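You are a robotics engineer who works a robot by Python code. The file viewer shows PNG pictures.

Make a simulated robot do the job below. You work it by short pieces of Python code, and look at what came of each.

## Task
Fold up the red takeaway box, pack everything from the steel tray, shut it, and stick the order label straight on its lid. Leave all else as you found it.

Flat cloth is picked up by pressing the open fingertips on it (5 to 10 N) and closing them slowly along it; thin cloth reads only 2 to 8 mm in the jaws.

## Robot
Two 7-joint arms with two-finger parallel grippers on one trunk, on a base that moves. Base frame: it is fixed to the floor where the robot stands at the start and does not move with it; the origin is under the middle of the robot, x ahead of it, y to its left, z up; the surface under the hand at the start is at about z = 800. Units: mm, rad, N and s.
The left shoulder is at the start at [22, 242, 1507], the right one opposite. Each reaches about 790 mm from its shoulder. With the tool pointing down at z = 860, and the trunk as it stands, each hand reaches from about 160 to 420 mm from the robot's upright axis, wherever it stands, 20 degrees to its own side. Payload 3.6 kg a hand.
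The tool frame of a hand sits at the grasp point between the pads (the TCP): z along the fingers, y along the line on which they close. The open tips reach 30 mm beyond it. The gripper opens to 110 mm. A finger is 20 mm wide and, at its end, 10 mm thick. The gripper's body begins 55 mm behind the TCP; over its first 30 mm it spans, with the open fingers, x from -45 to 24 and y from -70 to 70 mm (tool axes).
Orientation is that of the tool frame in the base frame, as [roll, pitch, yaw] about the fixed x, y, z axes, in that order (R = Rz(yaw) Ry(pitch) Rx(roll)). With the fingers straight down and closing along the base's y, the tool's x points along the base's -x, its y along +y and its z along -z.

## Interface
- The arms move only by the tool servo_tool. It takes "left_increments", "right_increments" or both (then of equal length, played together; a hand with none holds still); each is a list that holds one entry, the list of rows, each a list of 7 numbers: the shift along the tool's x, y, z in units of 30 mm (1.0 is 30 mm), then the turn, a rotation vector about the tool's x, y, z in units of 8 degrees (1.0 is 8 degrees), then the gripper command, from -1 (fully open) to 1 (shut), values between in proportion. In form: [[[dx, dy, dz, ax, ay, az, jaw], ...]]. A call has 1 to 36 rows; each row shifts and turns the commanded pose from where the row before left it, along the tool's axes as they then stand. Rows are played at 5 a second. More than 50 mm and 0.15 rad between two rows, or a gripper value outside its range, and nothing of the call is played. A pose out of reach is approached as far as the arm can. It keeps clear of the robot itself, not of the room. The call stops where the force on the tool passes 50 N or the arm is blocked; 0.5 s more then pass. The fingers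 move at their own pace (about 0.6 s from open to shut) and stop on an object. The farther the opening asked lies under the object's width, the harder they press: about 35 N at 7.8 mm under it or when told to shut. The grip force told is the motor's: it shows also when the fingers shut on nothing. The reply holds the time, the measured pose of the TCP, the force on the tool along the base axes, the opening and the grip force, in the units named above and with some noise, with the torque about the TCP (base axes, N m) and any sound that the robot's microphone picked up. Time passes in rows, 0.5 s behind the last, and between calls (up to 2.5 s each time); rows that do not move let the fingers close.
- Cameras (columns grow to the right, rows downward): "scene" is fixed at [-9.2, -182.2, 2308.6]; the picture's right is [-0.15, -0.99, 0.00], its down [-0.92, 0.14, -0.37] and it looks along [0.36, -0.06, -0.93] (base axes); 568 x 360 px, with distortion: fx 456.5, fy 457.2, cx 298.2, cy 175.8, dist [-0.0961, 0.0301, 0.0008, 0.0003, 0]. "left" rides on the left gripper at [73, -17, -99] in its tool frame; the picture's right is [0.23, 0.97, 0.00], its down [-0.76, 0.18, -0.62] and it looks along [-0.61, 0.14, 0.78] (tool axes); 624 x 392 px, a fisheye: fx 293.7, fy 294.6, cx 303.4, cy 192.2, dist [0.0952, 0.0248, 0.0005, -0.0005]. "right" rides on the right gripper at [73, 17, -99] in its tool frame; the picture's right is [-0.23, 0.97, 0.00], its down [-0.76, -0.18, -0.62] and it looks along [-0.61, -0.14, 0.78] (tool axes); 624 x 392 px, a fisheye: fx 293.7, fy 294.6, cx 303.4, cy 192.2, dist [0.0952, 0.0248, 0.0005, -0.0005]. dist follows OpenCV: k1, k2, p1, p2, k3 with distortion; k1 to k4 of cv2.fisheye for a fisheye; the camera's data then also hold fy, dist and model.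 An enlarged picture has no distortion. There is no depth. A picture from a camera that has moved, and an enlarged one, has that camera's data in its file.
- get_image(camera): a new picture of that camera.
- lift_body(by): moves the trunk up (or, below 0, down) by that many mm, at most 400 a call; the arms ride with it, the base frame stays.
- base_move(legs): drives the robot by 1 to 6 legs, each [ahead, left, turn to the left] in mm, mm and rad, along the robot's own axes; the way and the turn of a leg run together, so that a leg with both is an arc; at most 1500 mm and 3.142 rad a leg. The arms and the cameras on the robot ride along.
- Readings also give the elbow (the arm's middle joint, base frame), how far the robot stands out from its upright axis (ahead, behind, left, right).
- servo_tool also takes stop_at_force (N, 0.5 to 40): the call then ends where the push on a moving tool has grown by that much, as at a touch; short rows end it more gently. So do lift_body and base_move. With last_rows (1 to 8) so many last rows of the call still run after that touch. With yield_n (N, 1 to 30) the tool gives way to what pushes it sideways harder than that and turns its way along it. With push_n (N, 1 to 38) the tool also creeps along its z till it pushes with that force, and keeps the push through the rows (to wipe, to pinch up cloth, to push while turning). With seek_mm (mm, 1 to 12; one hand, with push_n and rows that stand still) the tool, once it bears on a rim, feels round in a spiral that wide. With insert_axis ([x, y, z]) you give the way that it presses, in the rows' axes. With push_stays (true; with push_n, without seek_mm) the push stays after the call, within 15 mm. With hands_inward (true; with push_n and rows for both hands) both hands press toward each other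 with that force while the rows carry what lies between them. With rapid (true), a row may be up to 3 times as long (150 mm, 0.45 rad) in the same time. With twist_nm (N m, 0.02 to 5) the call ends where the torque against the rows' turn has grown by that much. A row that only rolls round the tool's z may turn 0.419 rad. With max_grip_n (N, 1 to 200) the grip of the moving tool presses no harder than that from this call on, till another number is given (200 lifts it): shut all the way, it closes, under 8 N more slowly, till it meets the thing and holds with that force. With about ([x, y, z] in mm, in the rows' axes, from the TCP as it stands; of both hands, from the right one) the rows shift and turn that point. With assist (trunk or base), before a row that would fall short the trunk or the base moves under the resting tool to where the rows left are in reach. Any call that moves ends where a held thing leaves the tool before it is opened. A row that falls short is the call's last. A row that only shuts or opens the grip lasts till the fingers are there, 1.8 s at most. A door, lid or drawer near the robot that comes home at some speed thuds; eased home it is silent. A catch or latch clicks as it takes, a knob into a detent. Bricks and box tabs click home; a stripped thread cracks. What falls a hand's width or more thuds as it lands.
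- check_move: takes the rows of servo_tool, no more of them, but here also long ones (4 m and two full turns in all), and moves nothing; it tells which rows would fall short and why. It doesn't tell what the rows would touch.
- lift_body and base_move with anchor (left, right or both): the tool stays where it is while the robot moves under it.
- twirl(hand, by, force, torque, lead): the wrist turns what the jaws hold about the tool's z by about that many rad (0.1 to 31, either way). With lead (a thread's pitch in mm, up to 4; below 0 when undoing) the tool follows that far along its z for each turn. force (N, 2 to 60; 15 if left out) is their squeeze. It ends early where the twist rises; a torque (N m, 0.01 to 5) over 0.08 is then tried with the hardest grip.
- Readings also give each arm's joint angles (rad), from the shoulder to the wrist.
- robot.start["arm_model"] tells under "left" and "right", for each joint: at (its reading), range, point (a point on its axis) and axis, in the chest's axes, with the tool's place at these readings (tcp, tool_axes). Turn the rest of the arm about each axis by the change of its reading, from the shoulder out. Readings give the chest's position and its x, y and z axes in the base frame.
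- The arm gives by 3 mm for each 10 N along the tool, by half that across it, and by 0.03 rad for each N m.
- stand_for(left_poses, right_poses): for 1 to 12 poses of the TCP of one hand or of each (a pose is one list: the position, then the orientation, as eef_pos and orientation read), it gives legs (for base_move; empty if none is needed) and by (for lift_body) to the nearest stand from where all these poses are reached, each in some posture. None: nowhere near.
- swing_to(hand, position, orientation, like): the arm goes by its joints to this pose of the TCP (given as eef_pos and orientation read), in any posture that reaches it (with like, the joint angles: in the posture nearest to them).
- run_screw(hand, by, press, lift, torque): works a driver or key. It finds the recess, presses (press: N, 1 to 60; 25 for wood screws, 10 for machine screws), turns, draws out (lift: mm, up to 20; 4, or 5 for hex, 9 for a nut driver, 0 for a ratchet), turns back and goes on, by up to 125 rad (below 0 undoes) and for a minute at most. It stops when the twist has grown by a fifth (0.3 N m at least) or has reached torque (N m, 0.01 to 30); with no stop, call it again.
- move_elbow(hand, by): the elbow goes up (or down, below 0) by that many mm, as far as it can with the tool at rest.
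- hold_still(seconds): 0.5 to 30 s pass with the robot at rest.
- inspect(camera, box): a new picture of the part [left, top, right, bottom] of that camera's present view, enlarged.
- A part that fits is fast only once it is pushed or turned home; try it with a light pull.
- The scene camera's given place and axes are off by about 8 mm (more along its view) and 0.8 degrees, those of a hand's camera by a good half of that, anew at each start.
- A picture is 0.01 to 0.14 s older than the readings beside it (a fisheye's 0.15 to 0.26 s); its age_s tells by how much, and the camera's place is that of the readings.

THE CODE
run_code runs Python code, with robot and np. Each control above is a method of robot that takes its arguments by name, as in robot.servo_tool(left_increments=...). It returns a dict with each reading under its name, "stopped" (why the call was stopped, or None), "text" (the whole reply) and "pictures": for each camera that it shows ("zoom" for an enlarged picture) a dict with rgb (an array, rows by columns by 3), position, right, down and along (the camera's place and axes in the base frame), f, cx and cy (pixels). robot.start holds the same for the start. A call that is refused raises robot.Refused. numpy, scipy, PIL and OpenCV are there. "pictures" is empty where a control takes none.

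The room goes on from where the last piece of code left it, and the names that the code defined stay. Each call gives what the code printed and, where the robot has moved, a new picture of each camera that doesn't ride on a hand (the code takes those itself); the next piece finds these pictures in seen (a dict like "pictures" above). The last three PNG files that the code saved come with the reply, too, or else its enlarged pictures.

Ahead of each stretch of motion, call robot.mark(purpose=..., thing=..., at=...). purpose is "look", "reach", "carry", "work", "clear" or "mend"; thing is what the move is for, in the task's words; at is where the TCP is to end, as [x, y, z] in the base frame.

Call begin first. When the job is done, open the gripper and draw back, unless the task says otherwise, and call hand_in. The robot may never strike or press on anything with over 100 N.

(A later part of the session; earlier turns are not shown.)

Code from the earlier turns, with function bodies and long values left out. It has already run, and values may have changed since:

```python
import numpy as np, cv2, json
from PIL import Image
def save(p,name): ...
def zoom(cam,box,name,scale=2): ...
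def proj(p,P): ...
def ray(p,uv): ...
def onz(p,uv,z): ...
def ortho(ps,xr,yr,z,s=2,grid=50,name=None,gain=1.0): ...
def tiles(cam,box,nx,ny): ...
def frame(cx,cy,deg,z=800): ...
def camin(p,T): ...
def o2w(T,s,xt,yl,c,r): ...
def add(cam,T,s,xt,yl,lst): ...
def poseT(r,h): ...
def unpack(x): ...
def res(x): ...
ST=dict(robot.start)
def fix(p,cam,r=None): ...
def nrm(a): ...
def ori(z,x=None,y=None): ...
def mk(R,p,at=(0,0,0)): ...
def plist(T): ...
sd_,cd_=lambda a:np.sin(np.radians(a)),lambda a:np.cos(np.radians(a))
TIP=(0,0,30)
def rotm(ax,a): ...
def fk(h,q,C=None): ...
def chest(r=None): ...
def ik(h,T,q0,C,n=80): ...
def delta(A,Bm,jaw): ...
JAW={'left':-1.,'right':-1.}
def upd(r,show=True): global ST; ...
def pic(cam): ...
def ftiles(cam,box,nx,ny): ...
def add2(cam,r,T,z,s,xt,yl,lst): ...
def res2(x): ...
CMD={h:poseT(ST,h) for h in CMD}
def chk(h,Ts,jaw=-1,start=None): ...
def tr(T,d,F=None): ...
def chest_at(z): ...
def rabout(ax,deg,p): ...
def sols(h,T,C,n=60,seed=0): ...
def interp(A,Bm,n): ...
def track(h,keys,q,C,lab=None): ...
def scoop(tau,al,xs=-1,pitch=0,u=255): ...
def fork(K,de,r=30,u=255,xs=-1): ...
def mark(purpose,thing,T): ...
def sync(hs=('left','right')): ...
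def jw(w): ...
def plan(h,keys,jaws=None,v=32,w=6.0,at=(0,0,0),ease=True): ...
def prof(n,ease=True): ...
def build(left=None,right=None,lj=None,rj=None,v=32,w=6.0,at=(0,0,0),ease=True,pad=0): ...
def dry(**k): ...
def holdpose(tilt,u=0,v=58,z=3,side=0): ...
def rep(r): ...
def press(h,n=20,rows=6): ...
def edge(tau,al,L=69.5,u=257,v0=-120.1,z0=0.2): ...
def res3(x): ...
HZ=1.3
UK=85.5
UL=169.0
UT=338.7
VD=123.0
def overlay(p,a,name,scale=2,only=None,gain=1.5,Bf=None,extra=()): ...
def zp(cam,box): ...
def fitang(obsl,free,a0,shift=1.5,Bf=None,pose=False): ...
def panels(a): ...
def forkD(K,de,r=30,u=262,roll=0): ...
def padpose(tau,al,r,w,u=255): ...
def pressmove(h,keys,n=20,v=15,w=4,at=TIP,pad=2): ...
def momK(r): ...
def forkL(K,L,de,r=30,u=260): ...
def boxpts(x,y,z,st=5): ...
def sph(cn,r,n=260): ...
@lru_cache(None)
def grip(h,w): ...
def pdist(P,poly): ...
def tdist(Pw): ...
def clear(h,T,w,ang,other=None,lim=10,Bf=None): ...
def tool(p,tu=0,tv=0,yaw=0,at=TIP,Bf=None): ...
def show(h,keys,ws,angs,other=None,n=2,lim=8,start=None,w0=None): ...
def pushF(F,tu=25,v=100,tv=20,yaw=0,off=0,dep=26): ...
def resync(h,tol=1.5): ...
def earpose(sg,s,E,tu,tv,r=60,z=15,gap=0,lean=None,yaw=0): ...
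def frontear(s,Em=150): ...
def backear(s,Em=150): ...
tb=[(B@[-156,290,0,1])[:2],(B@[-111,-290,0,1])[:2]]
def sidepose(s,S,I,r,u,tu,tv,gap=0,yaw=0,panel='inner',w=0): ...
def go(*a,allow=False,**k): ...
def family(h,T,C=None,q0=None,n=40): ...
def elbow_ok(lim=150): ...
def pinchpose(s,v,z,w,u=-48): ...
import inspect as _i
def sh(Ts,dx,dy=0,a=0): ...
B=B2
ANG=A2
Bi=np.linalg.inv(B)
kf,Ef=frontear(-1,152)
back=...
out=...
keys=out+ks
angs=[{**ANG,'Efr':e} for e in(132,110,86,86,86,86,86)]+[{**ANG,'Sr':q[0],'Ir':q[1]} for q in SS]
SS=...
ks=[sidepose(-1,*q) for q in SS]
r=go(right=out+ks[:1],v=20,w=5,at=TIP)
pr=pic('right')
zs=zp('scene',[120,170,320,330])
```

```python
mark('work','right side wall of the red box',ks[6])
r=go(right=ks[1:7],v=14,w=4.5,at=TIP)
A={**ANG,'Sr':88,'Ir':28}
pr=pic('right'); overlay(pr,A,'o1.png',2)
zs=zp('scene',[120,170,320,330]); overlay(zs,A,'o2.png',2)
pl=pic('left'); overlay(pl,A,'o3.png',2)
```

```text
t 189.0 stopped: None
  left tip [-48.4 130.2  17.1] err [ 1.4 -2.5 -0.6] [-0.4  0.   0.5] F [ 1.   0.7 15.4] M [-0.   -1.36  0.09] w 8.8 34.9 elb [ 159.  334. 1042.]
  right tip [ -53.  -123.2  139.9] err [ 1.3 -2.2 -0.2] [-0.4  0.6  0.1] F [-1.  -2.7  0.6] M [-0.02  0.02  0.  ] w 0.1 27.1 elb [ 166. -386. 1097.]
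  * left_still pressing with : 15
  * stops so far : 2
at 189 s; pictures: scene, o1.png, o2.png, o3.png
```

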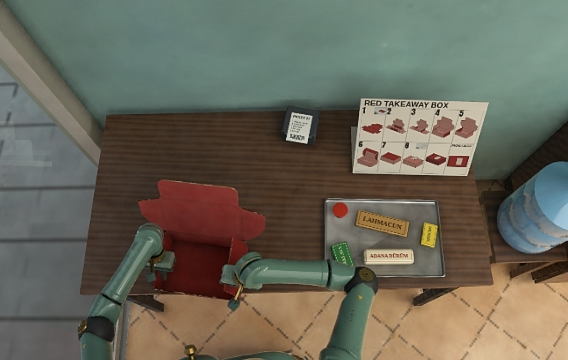

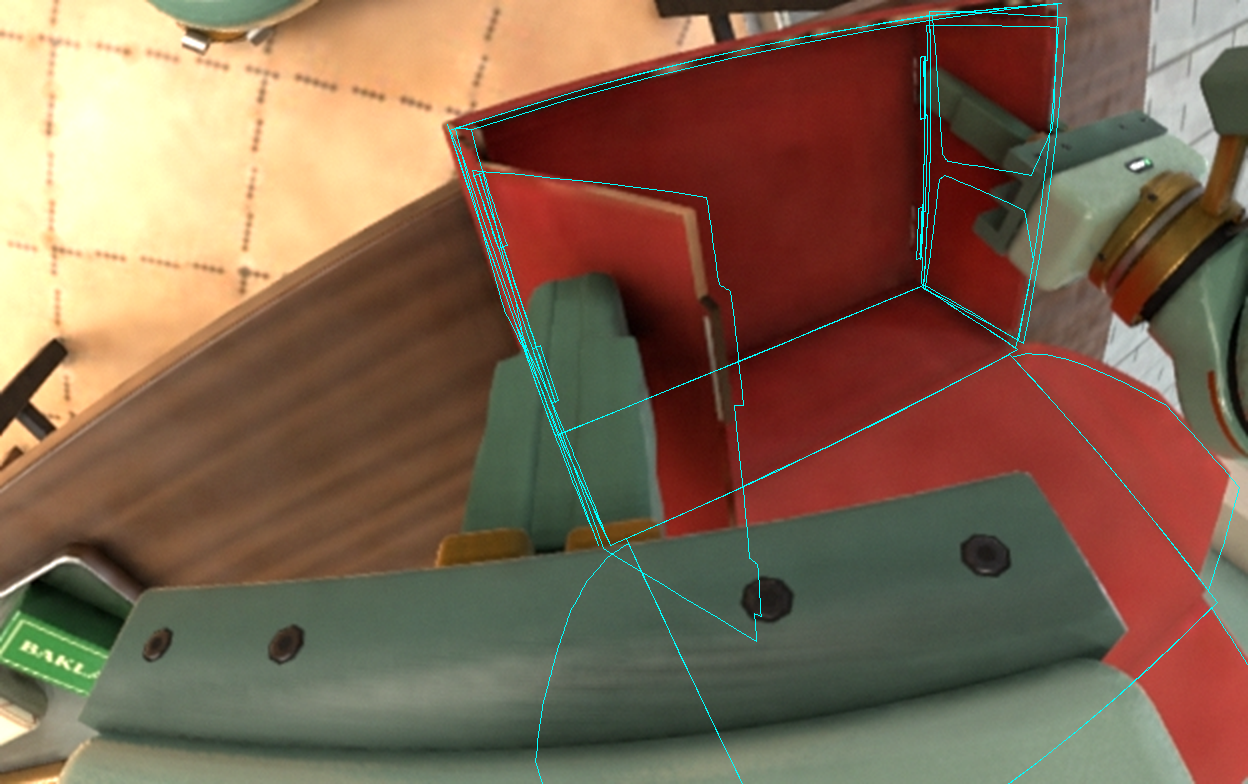

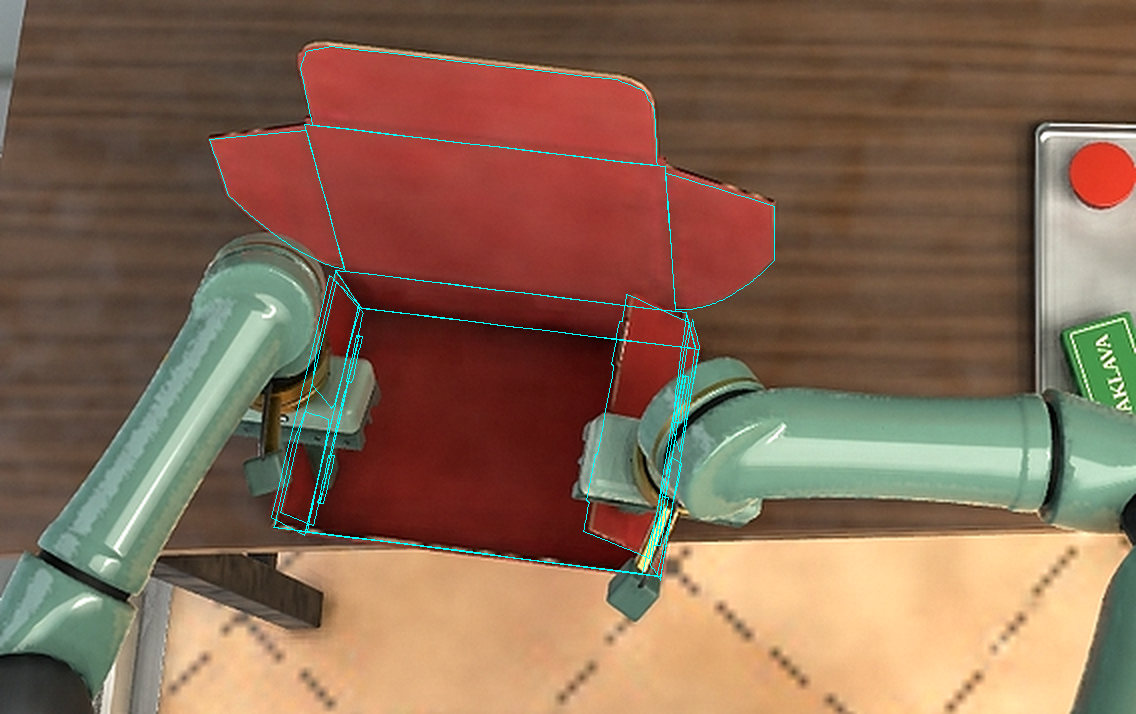

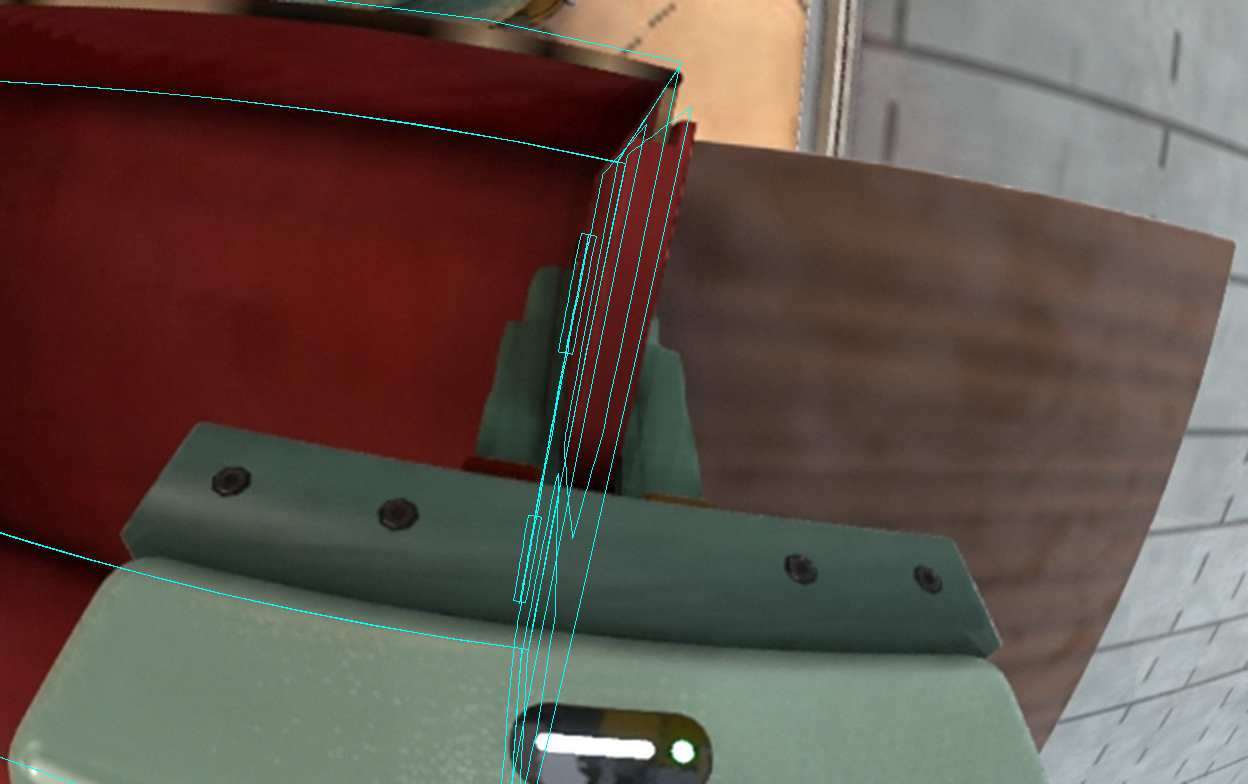

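```python
PP=[(68,101,30,0),(69,99,60,0),(70,95,84,0),(71.6,72,80,0),(81.6,51,57,-2),(95.4,37,41,-6),(104,32,32,-11),(112,29,23,-15),(120,28,15,-19),(125.8,27,9,-22)]
kp=[tool([-49,-(v+w/2)+1.0,z],tu,0) for v,z,w,tu in PP]
js=[1,1,1]+[jw(q[2]) for q in PP[:-1]]+[jw(7)]
keys=ks[7:]+kp
dry(right=keys,rj=js,v=9,w=4,at=TIP,pad=2)
print(clear('right',kp[-1],9,{**ANG,'Sr':90,'Ir':180},other=(poseT(ST,'left'),9),lim=15))
print(clear('right',kp[2],84,{**ANG,'Sr':90,'Ir':88},other=(poseT(ST,'left'),9),lim=15))
mark('work','right inner wall of the red box',kp[-1])
r=go(right=keys[:8],rj=js[:8],v=10,w=4,at=TIP)
A={**ANG,'Sr':90,'Ir':130}
pr=pic('right'); overlay(pr,A,'o1.png',2)
zs=zp('scene',[120,170,320,330]); overlay(zs,A,'o2.png',2)
```

```text
rows 29 every row is in reach
tip-earfr:-1 tip-sider:-1 tip-innerr:1 shank-earfr:-1 shank-sider:-1 shank-innerr:1 body-earbr:9 body-sider:5 body-innerr:4
tip-innerr:1
t 193.2 stopped: None
  left tip [-48.2 130.9  17.1] err [ 1.5 -1.9 -0.6] [-0.3 -0.1  0.3] F [-1.6  0.1 16.5] M [-0.02 -2.16 -0.05] w 8.9 35.5 elb [ 159.  334. 1042.]
  right tip [ -48.3 -109.6   52.2] err [ 0.9 -0.6  1.2] [0.1 0.4 0.3] F [1.9 1.1 1.4] M [ 0.06 -0.09 -0.05] w 57.2 0.4 elb [ 196. -307. 1087.]
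  * left_still pressing with : 15
  * stops so far : 2
at 193 s; pictures: scene, o1.png, o2.png
```

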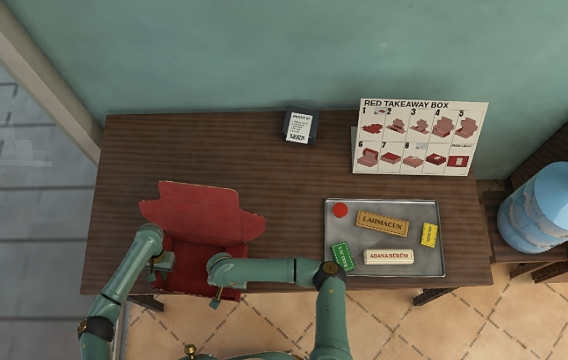

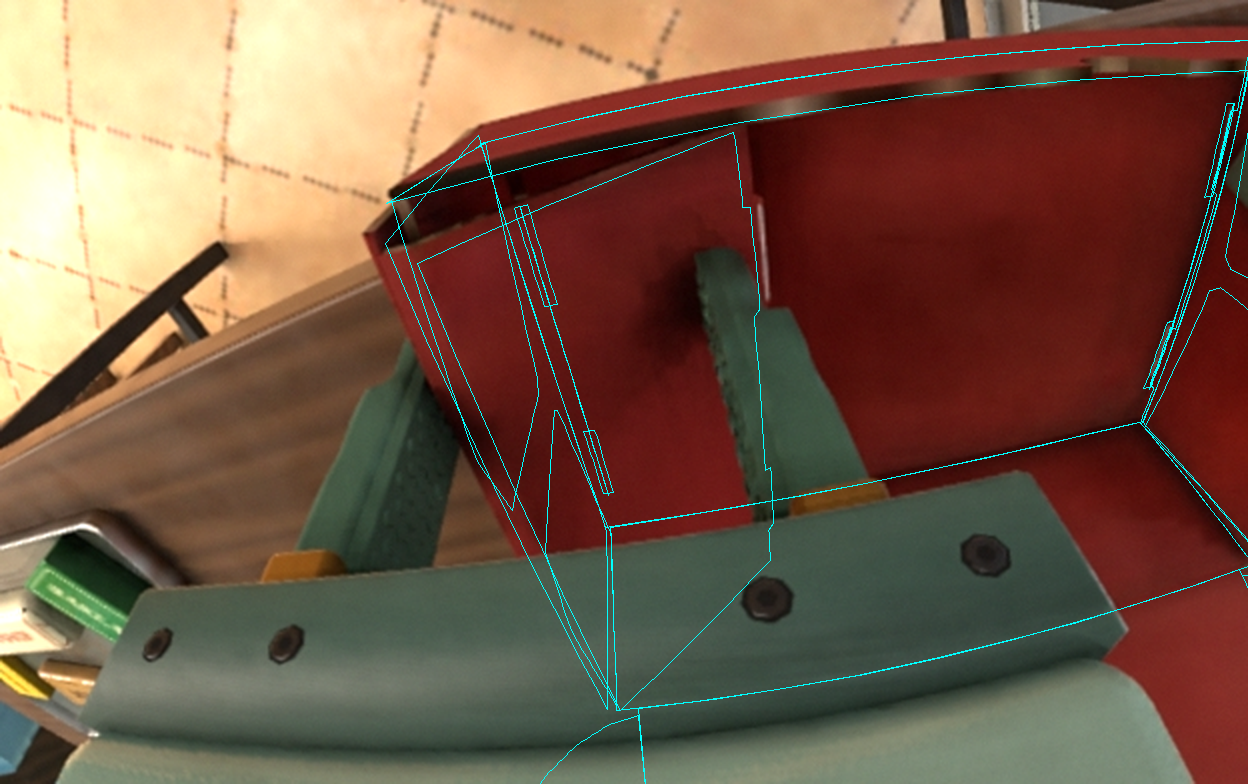

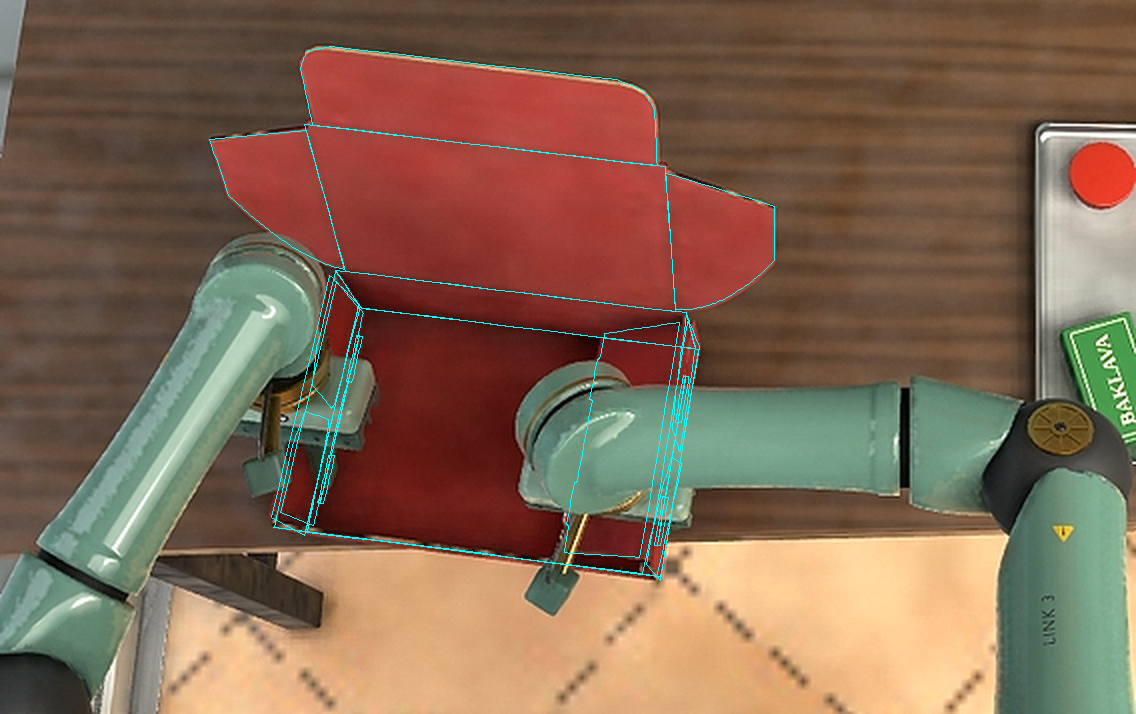

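```python
r=go(right=keys[8:],rj=js[8:],v=7,w=3,at=TIP,pad=2)
if r['right_grip_width']<13:
    r=press('right',26,8)
pr=pic('right'); overlay(pr,{**ANG,'Sr':90,'Ir':180},'o1.png',2,only=['slot'])
```

```text
t 196.2 stopped: None
  left tip [-48.7 131.   17. ] err [ 1.  -1.8 -0.7] [-0.2 -0.2  0.6] F [ 4.   1.4 14.3] M [-0.03 -0.19  0.09] w 8.9 34.9 elb [ 159.  332. 1043.]
  right tip [ -48.6 -128.    32.9] err [0.7 1.4 5.8] [-0.1  0.6  0.2] F [-5.1 -1.1 16.5] M [-0.02 -0.31 -0.08] w 9.1 24.0 elb [ 190. -314. 1079.]
  * left_mean force : [2.31, 0.83, 14.08]
  * left_still pressing with : 15
  * right_mean force : [-2.31, 1.43, 17.1]
  * stops so far : 2
t 198.1 stopped: None
  left tip [-48.7 130.9  17. ] err [ 1.  -1.9 -0.7] [-0.2 -0.2  0.6] F [ 1.7 -0.1 13.4] M [ 0.04 -2.06  0.05] w 8.9 34.4 elb [ 158.  333. 1041.]
  right tip [ -45.5 -128.2   19.7] err [0. 0. 0.] [0. 0. 0.] F [ 0.5  1.4 18.2] M [-0.14 -0.46 -0.01] w 9.7 11.8 elb [ 185. -311. 1074.]
  * left_mean force : [2.35, 0.45, 14.93]
  * left_still pressing with : 15
  * right_mean force : [-1.17, 0.14, 16.25]
  * right_still pressing with : 26
  * heard : click, click
  * stops so far : 2
at 198 s; pictures: scene, o1.png
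```

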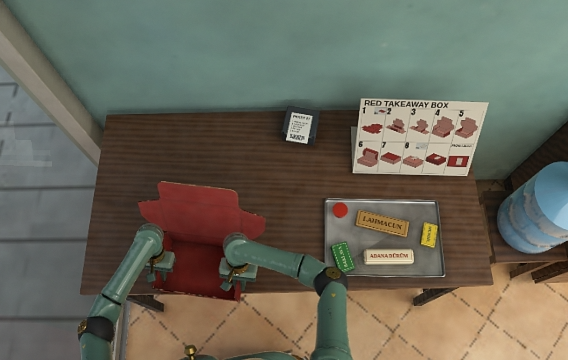

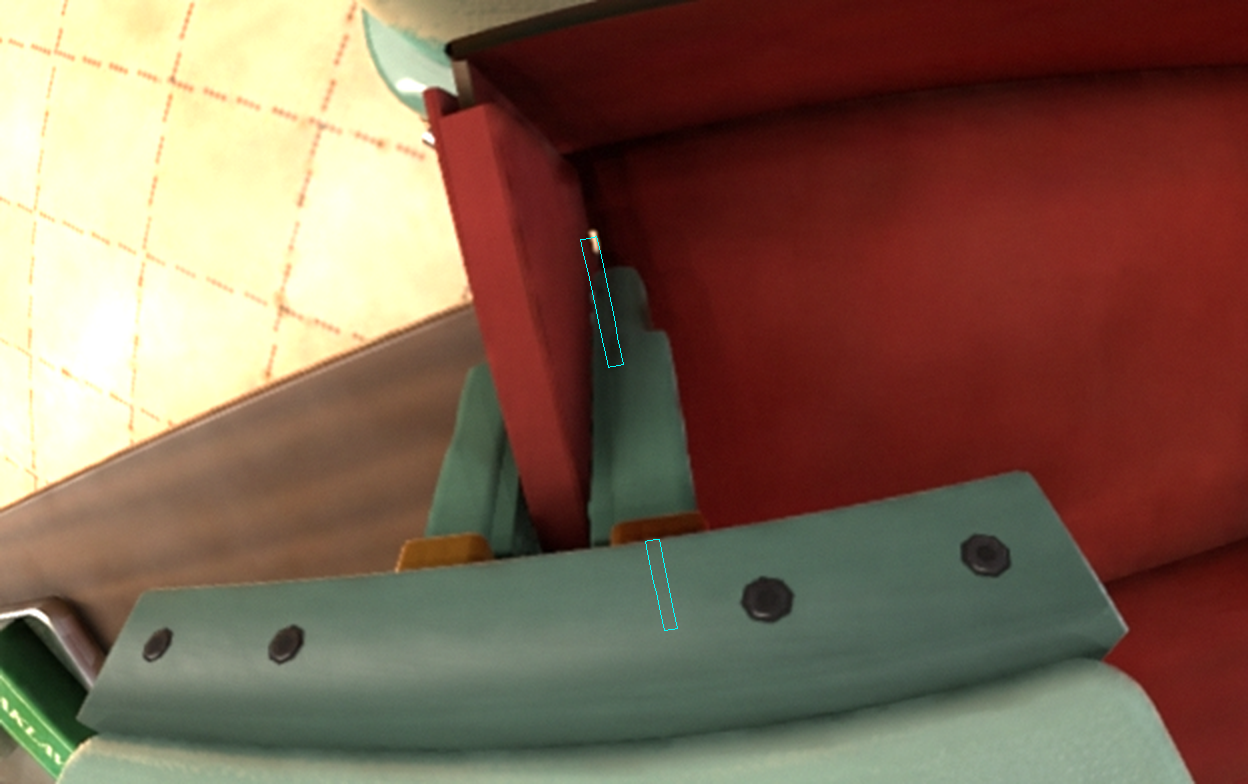

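```python
ANG.update({'Sr':90,'Ir':180,'Ebr':90,'Efr':90})
ST.pop('heard',None)
zt=zp('scene',[318,190,452,285]); Image.fromarray(zt['rgb']).resize((zt['rgb'].shape[1]*2,zt['rgb'].shape[0]*2),Image.LANCZOS).save('t1.png')
print(zt['rgb'].shape)
zr=zp('right',[0,240,110,392]); Image.fromarray(np.clip(zr['rgb']*1.3,0,255).astype(np.uint8)).resize((zr['rgb'].shape[1]*2,zr['rgb'].shape[0]*2),Image.LANCZOS).save('t2.png')
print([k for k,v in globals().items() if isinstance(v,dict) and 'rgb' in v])
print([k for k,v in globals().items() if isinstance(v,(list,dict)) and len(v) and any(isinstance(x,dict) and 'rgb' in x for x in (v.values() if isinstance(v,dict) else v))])
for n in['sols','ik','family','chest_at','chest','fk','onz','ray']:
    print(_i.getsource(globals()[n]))
```

```text
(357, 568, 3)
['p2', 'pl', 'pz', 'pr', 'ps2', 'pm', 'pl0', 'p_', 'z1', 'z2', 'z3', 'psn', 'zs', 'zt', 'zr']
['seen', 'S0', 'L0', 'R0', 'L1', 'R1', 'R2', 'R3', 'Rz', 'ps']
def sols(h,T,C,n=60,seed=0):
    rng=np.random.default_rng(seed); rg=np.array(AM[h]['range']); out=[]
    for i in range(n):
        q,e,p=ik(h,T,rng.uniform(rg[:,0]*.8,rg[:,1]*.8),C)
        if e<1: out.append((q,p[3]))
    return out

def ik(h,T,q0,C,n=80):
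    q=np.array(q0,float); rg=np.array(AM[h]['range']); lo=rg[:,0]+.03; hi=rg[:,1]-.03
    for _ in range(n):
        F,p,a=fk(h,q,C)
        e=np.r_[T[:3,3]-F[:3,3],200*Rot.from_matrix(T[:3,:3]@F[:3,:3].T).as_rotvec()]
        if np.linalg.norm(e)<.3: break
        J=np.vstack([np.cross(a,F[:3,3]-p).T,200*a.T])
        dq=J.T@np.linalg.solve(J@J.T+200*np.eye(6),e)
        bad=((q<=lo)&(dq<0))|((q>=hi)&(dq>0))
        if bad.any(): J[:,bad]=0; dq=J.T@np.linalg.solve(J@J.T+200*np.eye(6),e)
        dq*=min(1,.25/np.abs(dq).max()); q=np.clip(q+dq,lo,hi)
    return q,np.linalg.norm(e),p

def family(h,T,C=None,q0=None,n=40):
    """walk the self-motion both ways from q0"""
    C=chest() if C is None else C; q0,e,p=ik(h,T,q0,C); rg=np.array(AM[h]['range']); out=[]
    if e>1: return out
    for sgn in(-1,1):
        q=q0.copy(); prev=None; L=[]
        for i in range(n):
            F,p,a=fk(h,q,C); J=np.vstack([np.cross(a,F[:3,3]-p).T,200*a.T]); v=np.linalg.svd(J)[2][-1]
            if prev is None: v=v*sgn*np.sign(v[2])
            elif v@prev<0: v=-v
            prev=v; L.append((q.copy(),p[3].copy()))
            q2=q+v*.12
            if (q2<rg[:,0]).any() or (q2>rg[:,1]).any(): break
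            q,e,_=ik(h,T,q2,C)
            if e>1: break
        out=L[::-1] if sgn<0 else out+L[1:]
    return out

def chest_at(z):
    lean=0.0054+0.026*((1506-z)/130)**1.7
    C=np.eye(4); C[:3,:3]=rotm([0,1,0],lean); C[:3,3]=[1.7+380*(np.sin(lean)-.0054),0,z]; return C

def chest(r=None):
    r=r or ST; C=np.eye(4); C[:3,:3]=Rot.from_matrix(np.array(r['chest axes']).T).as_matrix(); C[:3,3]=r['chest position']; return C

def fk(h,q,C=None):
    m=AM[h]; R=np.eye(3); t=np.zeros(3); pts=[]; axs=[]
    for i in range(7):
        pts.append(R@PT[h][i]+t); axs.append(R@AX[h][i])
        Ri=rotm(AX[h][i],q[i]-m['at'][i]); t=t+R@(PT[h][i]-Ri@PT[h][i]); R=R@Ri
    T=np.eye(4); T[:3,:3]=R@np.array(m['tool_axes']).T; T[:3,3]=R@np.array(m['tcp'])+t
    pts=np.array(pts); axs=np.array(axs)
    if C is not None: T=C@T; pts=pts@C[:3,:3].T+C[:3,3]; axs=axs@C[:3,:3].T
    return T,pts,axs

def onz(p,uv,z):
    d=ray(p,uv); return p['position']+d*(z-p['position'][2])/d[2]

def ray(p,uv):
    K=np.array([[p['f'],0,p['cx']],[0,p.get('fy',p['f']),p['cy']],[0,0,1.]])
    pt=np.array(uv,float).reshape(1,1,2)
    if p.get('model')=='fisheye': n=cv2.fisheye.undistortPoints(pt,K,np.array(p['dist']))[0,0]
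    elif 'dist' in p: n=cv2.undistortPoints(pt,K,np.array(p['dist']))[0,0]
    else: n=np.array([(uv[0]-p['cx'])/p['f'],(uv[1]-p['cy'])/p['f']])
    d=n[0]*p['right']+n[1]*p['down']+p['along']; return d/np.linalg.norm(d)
at 198 s; pictures: t1.png, t2.png
```

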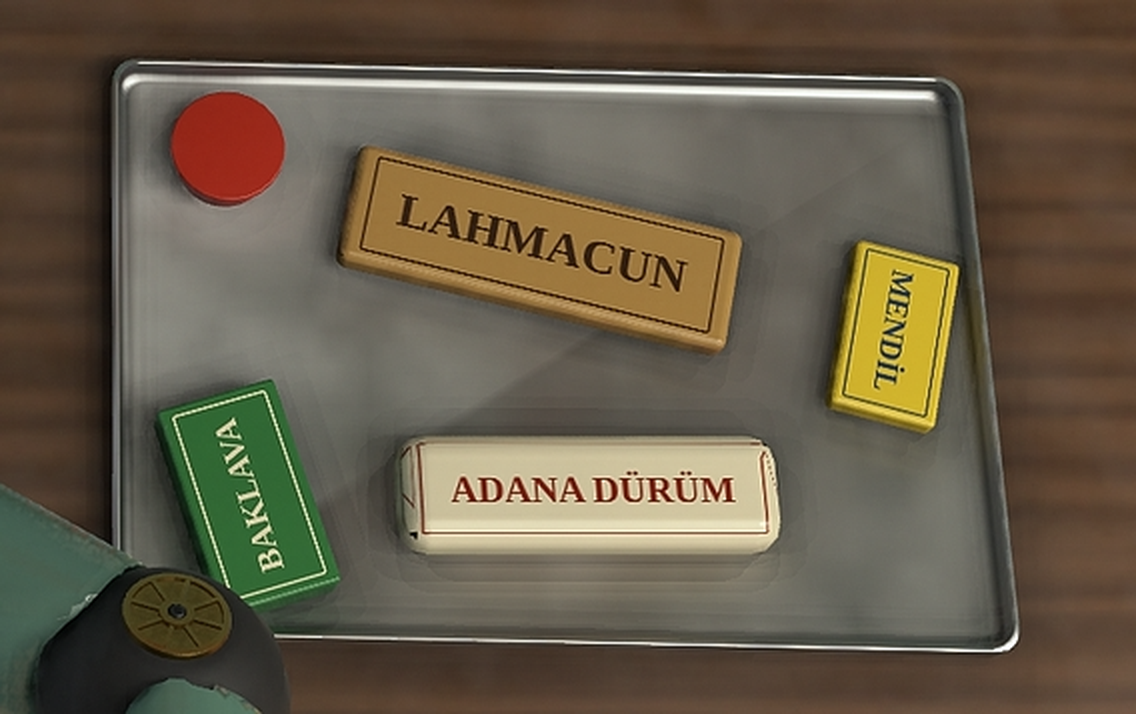

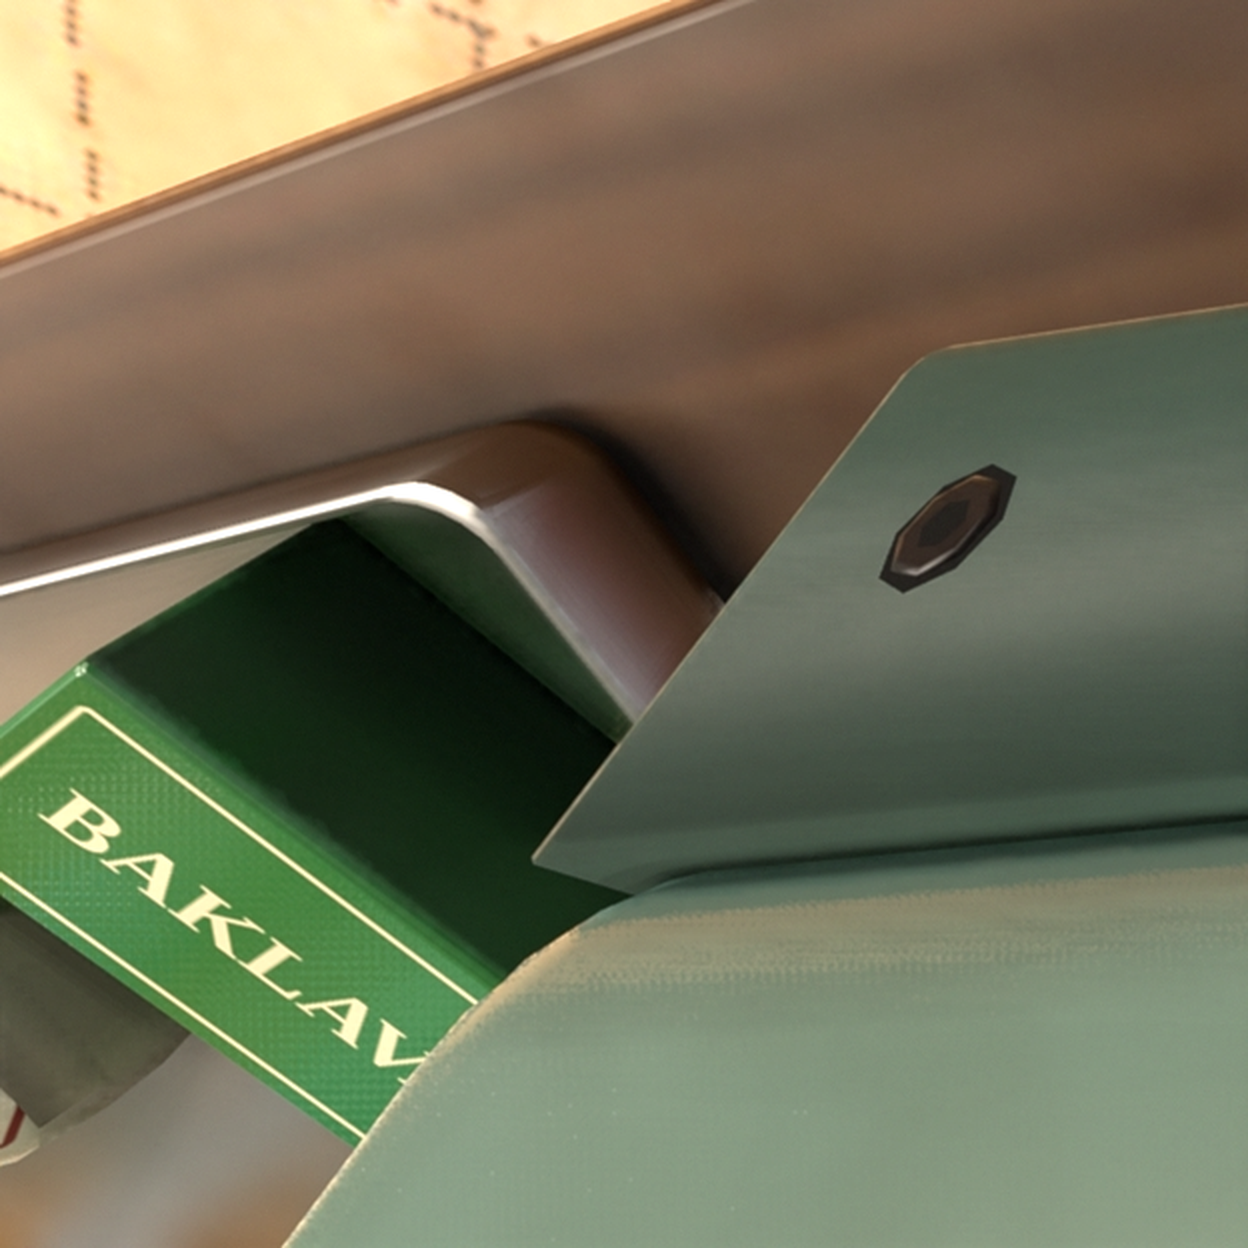

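```python
def px(p,c,r,s=2): return np.array([c,r])/s-.5
b0=onz(zr,px(zr,338,518),802.5); d=ray(zr,px(zr,80,668)); t=(b0-zr['position'])[:2]@d[:2]/(d[:2]@d[:2]); print(b0,zr['position']+d*t)
def rect(p,pts,z,s=2):
    P=np.array([onz(p,px(p,*q,s),z) for q in pts]); c=P.mean(0)
    a=(P[1]-P[0]+P[2]-P[3])/2; b=(P[3]-P[0]+P[2]-P[1])/2
    print(c.round(1),'len',np.linalg.norm(a).round(1),'wid',np.linalg.norm(b).round(1),'dir',np.degrees(np.arctan2(a[1],a[0])).round(1),(np.degrees(np.arctan2(b[1],b[0]))+90).round(1)); return c,a,b
print('lahm'); rect(zt,[(361,144),(745,233),(721,349),(336,259)],825)
print('mendil'); rect(zt,[(857,240),(832,396),(935,422),(961,265)],818)
print('durum'); rect(zt,[(401,437),(781,436),(782,551),(401,552)],835)
print('bak'); rect(zt,[(158,410),(226,619),(341,584),(273,379)],838)
print('cup',[onz(zt,px(zt,*q),835).round(1) for q in[(172,146),(285,146),(228,92),(228,200)]])
print('tray',[onz(zt,px(zt,*q),818).round(1) for q in[(112,58),(962,78),(1022,655),(112,630)]])
```

```text
[ 249.73 -374.07  802.5 ] [ 249.57 -374.08  827.57]
lahm
[ 390.3 -550.5  825. ] len 178.2 wid 56.9 dir -113.3 245.0
mendil
[ 326.6 -703.1  818. ] len 75.9 wid 47.4 dir 155.3 -24.1
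durum
[ 273.2 -543.5  835. ] len 168.3 wid 51.3 dir -99.4 256.3
bak
[ 296.2 -393.8  838. ] len 95.5 wid 53.3 dir -173.5 6.4
cup [array([ 461.9, -392.3,  835. ]), array([ 453.3, -443.6,  835. ]), array([ 483.3, -423. ,  835. ]), array([ 432.3, -412.5,  835. ])]
tray [array([ 514.4, -375.4,  818. ]), array([ 439.1, -767.2,  818. ]), array([ 175.6, -717.1,  818. ]), array([ 252.4, -325.1,  818. ])]
at 198 s; pictures: none, as the robot has not moved
```

```python
BN=frame(420,-60,-8,800)
D_=BN@np.linalg.inv(B)
mark('carry','red box',D_@poseT(ST,'right'))
r=robot.base_move(legs=[[109,-103,0]],anchor='both'); upd(r); elbow_ok()
print(r['robot x, y, heading'],r['chest position'])
```

```text
t 201.8 stopped: None
  left tip [-49.1 130.9  17. ] err [ 0.6 -1.9 -0.7] [-0.2 -0.2  0.6] F [ 2.7 -0.7 16.4] M [ 0.03 -0.23  0.17] w 8.9 34.9 elb [ 174.  353. 1050.]
  right tip [ -44.2 -128.9   18. ] err [ 1.  -0.5 -1.5] [-0.3 -0.6 -0. ] F [-0.3 -4.7 25.4] M [-0.14 -0.79  0.01] w 9.6 11.6 elb [ 289. -353. 1051.]
  * left_still pressing with : 15
  * right_still pressing with : 26
  * stops so far : 2
   elbow [ 174.  353. 1050.] dist 325 [ 0.64  0.83 -0.87  1.77  1.97 -2.37  1.34]
[-23.1, -101.2, -0.005] [16.9, -102.3, 1237.0]
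at 202 s; pictures: scene
```

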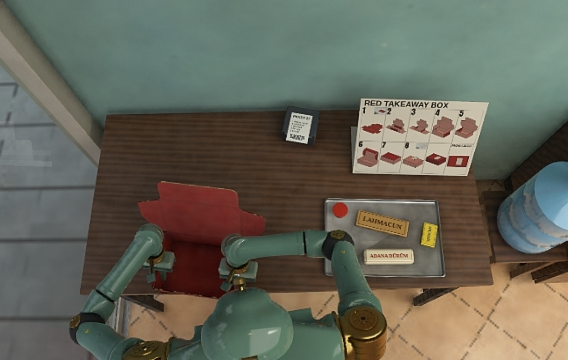

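```python
Ml,Mr=poseT(ST,'left'),poseT(ST,'right')
Gl,Gr=np.linalg.inv(B)@Ml,np.linalg.inv(B)@Mr
C=Ml.copy(); C[2,3]-=0.29*15.5; CMD['left']=C
C=Mr.copy(); C[2,3]-=0.29*25.5; C[:3,3]+=B[:3,1]*2.0; CMD['right']=C
fr=interp(B,BN,10)
def up(T,z): T=T.copy(); T[2,3]+=z; return T
Fs=[up(B,7),up(fr[0],14),up(fr[4],18),up(fr[8],12),up(BN,5),up(BN,0)]
r=go(left=[F@Gl for F in Fs],right=[F@Gr for F in Fs],v=17,w=4,pad=1)
Bold=B; B=BN; Bi=np.linalg.inv(B); rep(r)
zs=zp('scene',[165,140,365,300]); overlay(zs,ANG,'o2.png',2)
```

```text
t 204.9 stopped: None
  left tip [46.7 27.9 16.2] err [-0.6  0.9 -0.8] [ 0.1 -0.2  0.1] F [-1.6 -1.6 14. ] M [ 0.05 -1.01  0.18] w 8.8 35.3 elb [ 248.  259. 1034.]
  right tip [  88.1 -229.    17.5] err [-2.6  0.  -0.4] [ 0.3 -0.5  0.1] F [-4.6  3.5 13. ] M [ 0.05 -1.    0.09] w 9.4 11.1 elb [ 290. -438. 1074.]
  * stops so far : 2
t 204.9 stopped: None
  left tip [-49.5 131.9  16.2] err [-0.4  1.  -0.8] [ 0.1 -0.2  0.1] F [-1.8 -1.4 14. ] M [-0.1  -1.    0.18] w 8.8 35.3 elb [ 248.  259. 1034.]
  right tip [ -46.5 -128.4   17.5] err [-2.5  0.4 -0.4] [ 0.2 -0.5  0.1] F [-4.   4.2 13. ] M [-0.1  -0.99  0.09] w 9.4 11.1 elb [ 290. -438. 1074.]
  * stops so far : 2
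at 205 s; pictures: scene, o2.png
```

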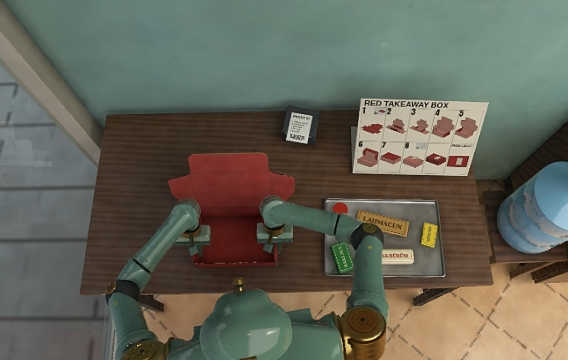

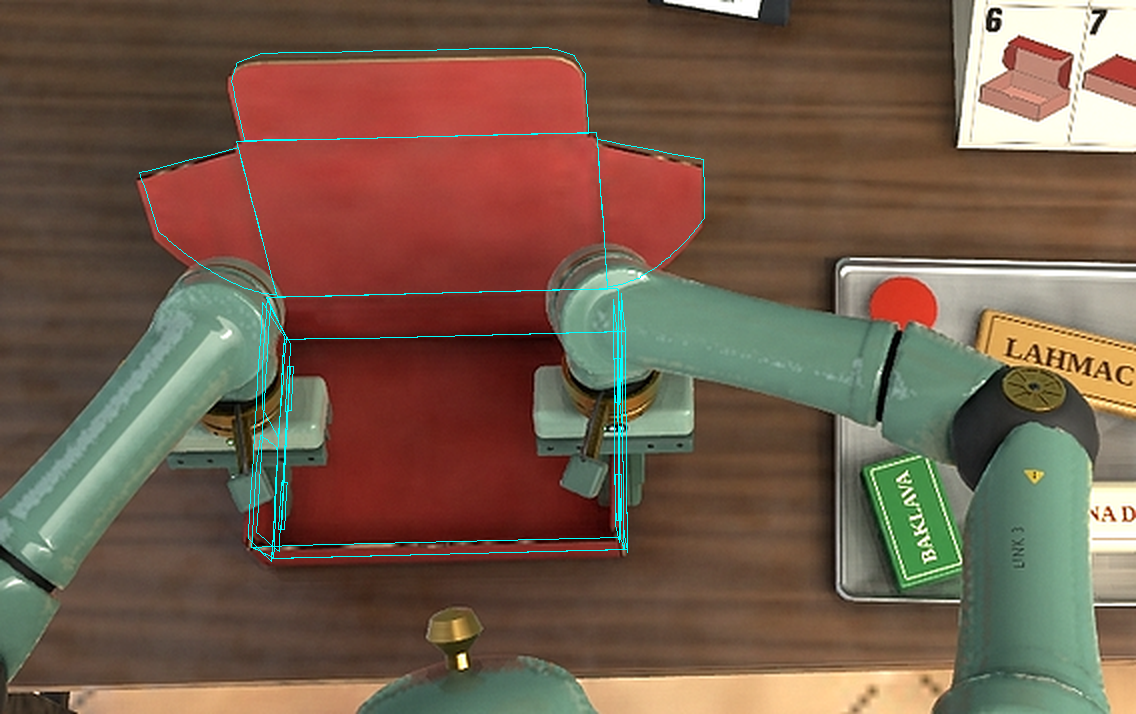

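```python
def lidf(K,phi):
    H=np.array([UK+(UL-UK)*cd_(K),0,HZ+(UL-UK)*sd_(K)]); return H,np.array([-sd_(phi),0,cd_(phi)]),np.array([-cd_(phi),0,-sd_(phi)])
def flappose(s,phi,D,K=88,at_=124,dt=40,beta=10,cam=1,back=0):
    H,a,n=lidf(K,phi); d=cd_(D)*np.array([0,s,0.])+sd_(D)*n
    z=-(cd_(beta)*a+sd_(beta)*d); x=cam*(cd_(beta)*d-sd_(beta)*a)
    return B@mk(ori(z,x=x),H+[0,s*VD,0]+at_*a+dt*d-back*z,TIP)
def tuckpose(s,phi,T,K=89,r=38,ins=18,gam=0,cam=-1,back=0):
    H,a,n=lidf(K,phi); t=cd_(T)*a+sd_(T)*n; v=np.array([0,s,0.])
    z=-cd_(gam)*v+sd_(gam)*t; x=cam*(cd_(gam)*t+sd_(gam)*v)
    return B@mk(ori(z,x=x),H+(UT-UL)*a+r*t+(117.5-ins)*v-back*z,TIP)
def shz(Ts,dx=0,dy=0,dz=0): 
    F=np.eye(4); F[:3,3]=[-dx,-dy,-dz]; return [F@T for T in Ts]
def short(t): return 'OK' if 'every row' in t else t[t.find('row'):][:170]
for h,s in(('left',1),('right',-1)):
    for cam in(1,-1):
        pre=[tool([-45,s*131,115],0,0),tool([20,s*170,200],0,0,-s*cam*45),flappose(s,0,0,cam=cam,back=45)]
        path=[flappose(s,p,D,cam=cam) for p,D in[(0,0),(0,30),(0,60),(2,92),(15,92),(30,92),(42,92),(55,92)]]
        for dx,dz in[(0,0),(0,120),(-40,120),(-40,0)]:
            print(h,cam,dx,dz,short(chk(h,shz(pre+path,dx,0,dz))))
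```

```text
left 1 0 0 OK
left 1 0 120 OK
left 1 -40 120 OK
left 1 -40 0 OK
left -1 0 0 row 6, 7, 8, 9, 10, 11 (row 6: joint 3, 7 at its end (1 is at the shoulder); short by 17.0 mm and 0.332 rad; another posture of the arm reaches the last pose; with assist
left -1 0 120 row 6, 7, 8, 9, 10, 11 (row 6: joint 3, 7 at its end (1 is at the shoulder); short by 17.0 mm and 0.349 rad; another posture of the arm reaches the last pose; with assist
left -1 -40 120 row 6, 7, 8, 9, 10, 11 (row 6: the arm would meet the robot's body; short by 5.0 mm and 0.105 rad; another posture of the arm reaches the last pose; with assist the robot
left -1 -40 0 row 6, 7, 8, 9, 10, 11 (row 6: joint 3, 7 at its end (1 is at the shoulder); short by 12.0 mm and 0.244 rad; another posture of the arm reaches the last pose; with assist
right 1 0 0 row 10, 11 (row 10: the arm would meet the robot's body; short by 4.0 mm and 0.017 rad; the last pose is in reach with the trunk moved by 50.0 mm; with assist the robot l
right 1 0 120 OK
right 1 -40 120 OK
right 1 -40 0 OK
right -1 0 0 row 5, 6, 7, 8, 9, 10, 11 (row 5: joint 3, 7 at its end (1 is at the shoulder); short by 10.0 mm and 0.192 rad; the last pose is in reach with the trunk moved by 50.0 mm;
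right -1 0 120 row 5, 6, 7, 8, 9, 10, 11 (row 5: joint 3, 7 at its end (1 is at the shoulder); short by 13.0 mm and 0.262 rad; another posture of the arm reaches the last pose; with ass
right -1 -40 120 row 5, 6, 7, 8, 9, 10, 11 (row 5: joint 3, 7 at its end (1 is at the shoulder); short by 8.0 mm and 0.14 rad; another posture of the arm reaches the last pose; with assis
right -1 -40 0 row 5, 6, 7, 8, 9, 10, 11 (row 5: joint 3, 7 at its end (1 is at the shoulder); short by 6.0 mm and 0.122 rad; another posture of the arm reaches the last pose; with assi
at 205 s; pictures: scene
```

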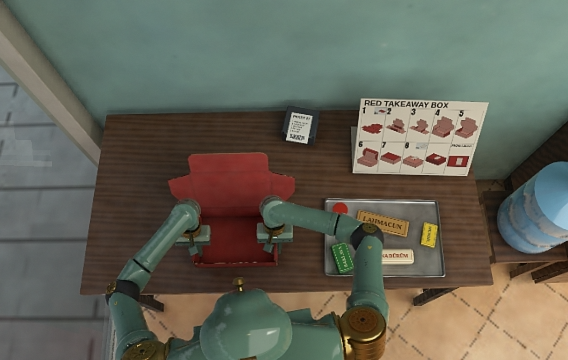

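```python
W=np.eye(4)
def dn(x,y,z,camdir,tu=0,tv=0): return tool([x,y,z],tu,tv,camdir-180,Bf=W)
IT={'cup':(458,-418,214),'lahm':(390,-550,246.7),'durum':(273,-543,260.6),'bak':(296,-394,186.5),'mendil':(327,-703,155.6)}
SL={'cup':(-30,-86,10),'lahm':(35,0,10),'durum':(-33,28,12),'bak':(35,38,36),'mendil':(35,-52,32)}
seq=[tool([-45,-130,115],-8,0),tool([-10,-230,125],0,0,20)]
for k,(x,y,c) in IT.items():
    u,v,z=SL[k]
    s_=[dn(x,y,900,c),dn(x,y,810,c),dn(x,y,915,c),tool([u,v,125],0,0,90),tool([u,v,z],0,0,90),tool([u,v,125],0,0,90)]
    seq+=s_
    for dz in(0,): print(k,short(chk('right',shz(seq,0,0,dz))))
```

```text
cup OK
lahm OK
durum OK
Traceback (most recent call last):
  File "code94", line 11, in <module>
    for dz in(0,): print(k,short(chk('right',shz(seq,0,0,dz))))
                                 ~~~^^^^^^^^^^^^^^^^^^^^^^^^^
  File "code14", line 7, in chk
    return robot.check_move(**{h+'_increments':[rows]})['text']
           ~~~~~~~~~~~~~~~~^^^^^^^^^^^^^^^^^^^^^^^^^^^^
Refused: row 21 goes too far
at 205 s; pictures: scene
```

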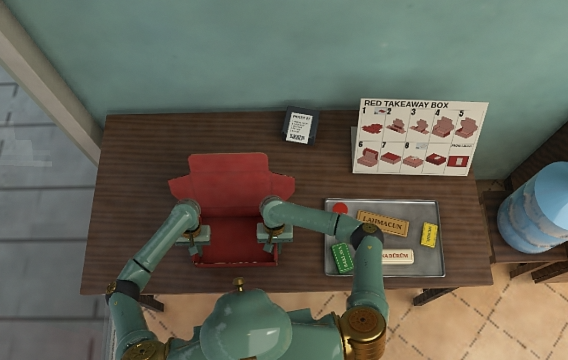

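```python
_build0=build
def build(left=None,right=None,lj=None,rj=None,v=32,w=6.0,at=(0,0,0),ease=True,pad=0):
    global LEAD
    if not LEAD: return _build0(left,right,lj,rj,v,w,at,ease,pad)
    n,js=LEAD; J0=dict(JAW); JAW.update(js)
    try: out=_build0(left,right,lj,rj,v,w,at,ease,pad)
    finally: JAW.update(J0)
    res={}
    for h,(rows,seq) in out.items():
        j=js.get(h,JAW[h]); res[h]=([[0,0,0,0,0,0,float(j)]]*n+rows,[(CMD[h],j)]*n+seq)
    return res
LEAD=None
def gol(lead,**k):
    global LEAD
    LEAD=lead
    try: return go(**k)
    finally: LEAD=None
kl=[tool([-49,132,28],-21),tool([-45,132,72],-12),tool([-40,135,118],-4),tool([0,200,190],0,0,-45),tool([40,250,238],0,0,-90)]
kr=[tool([-46,-129,28],-21),tool([-43,-129,72],-12),tool([-35,-133,122],-4,0,5),tool([20,-250,140],0,0,25),dn(458,-418,892,214)]
mark('reach','sauce cup',dn(458,-418,810,214))
r=gol((2,{'left':jw(26),'right':jw(26)}),left=kl,right=kr,lj=[jw(26)]*3+[jw(35),jw(44)],rj=[jw(26)]*3+[jw(50),jw(68)],v=30,w=7,at=TIP,max_grip_n=12)
resync('left'); resync('right'); elbow_ok()
pr=pic('right'); Image.fromarray(pr['rgb']).resize((1248,784),Image.LANCZOS).save('o1.png')
pl=pic('left'); overlay(pl,ANG,'o3.png',2)
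zs=zp('scene',[165,140,365,300]); overlay(zs,ANG,'o2.png',2)
```

```text
t 210.7 stopped: None
  left tip [ 46.6 249.8 228.5] err [ 7.9 -0.4 -9.5] [ 0.4  2.6 -0.6] F [ 0.4 -1.2 -0.8] M [-0.03  0.03 -0.01] w 42.8 0.1 elb [ 278.  332. 1168.]
  right tip [  85.5 -351.1   84.9] err [-1.3 -1.9 -7.1] [ 0.   1.2 -0.1] F [0.  0.5 0.2] M [ 0.01  0.   -0.02] w 67.2 0.0 elb [ 217. -574. 1128.]
  * stops so far : 2
   elbow [ 278.  332. 1168.] dist 429 [ 1.33  0.74 -1.    1.53  2.28 -2.48 -0.06]
at 211 s; pictures: scene, o1.png, o3.png, o2.png
```

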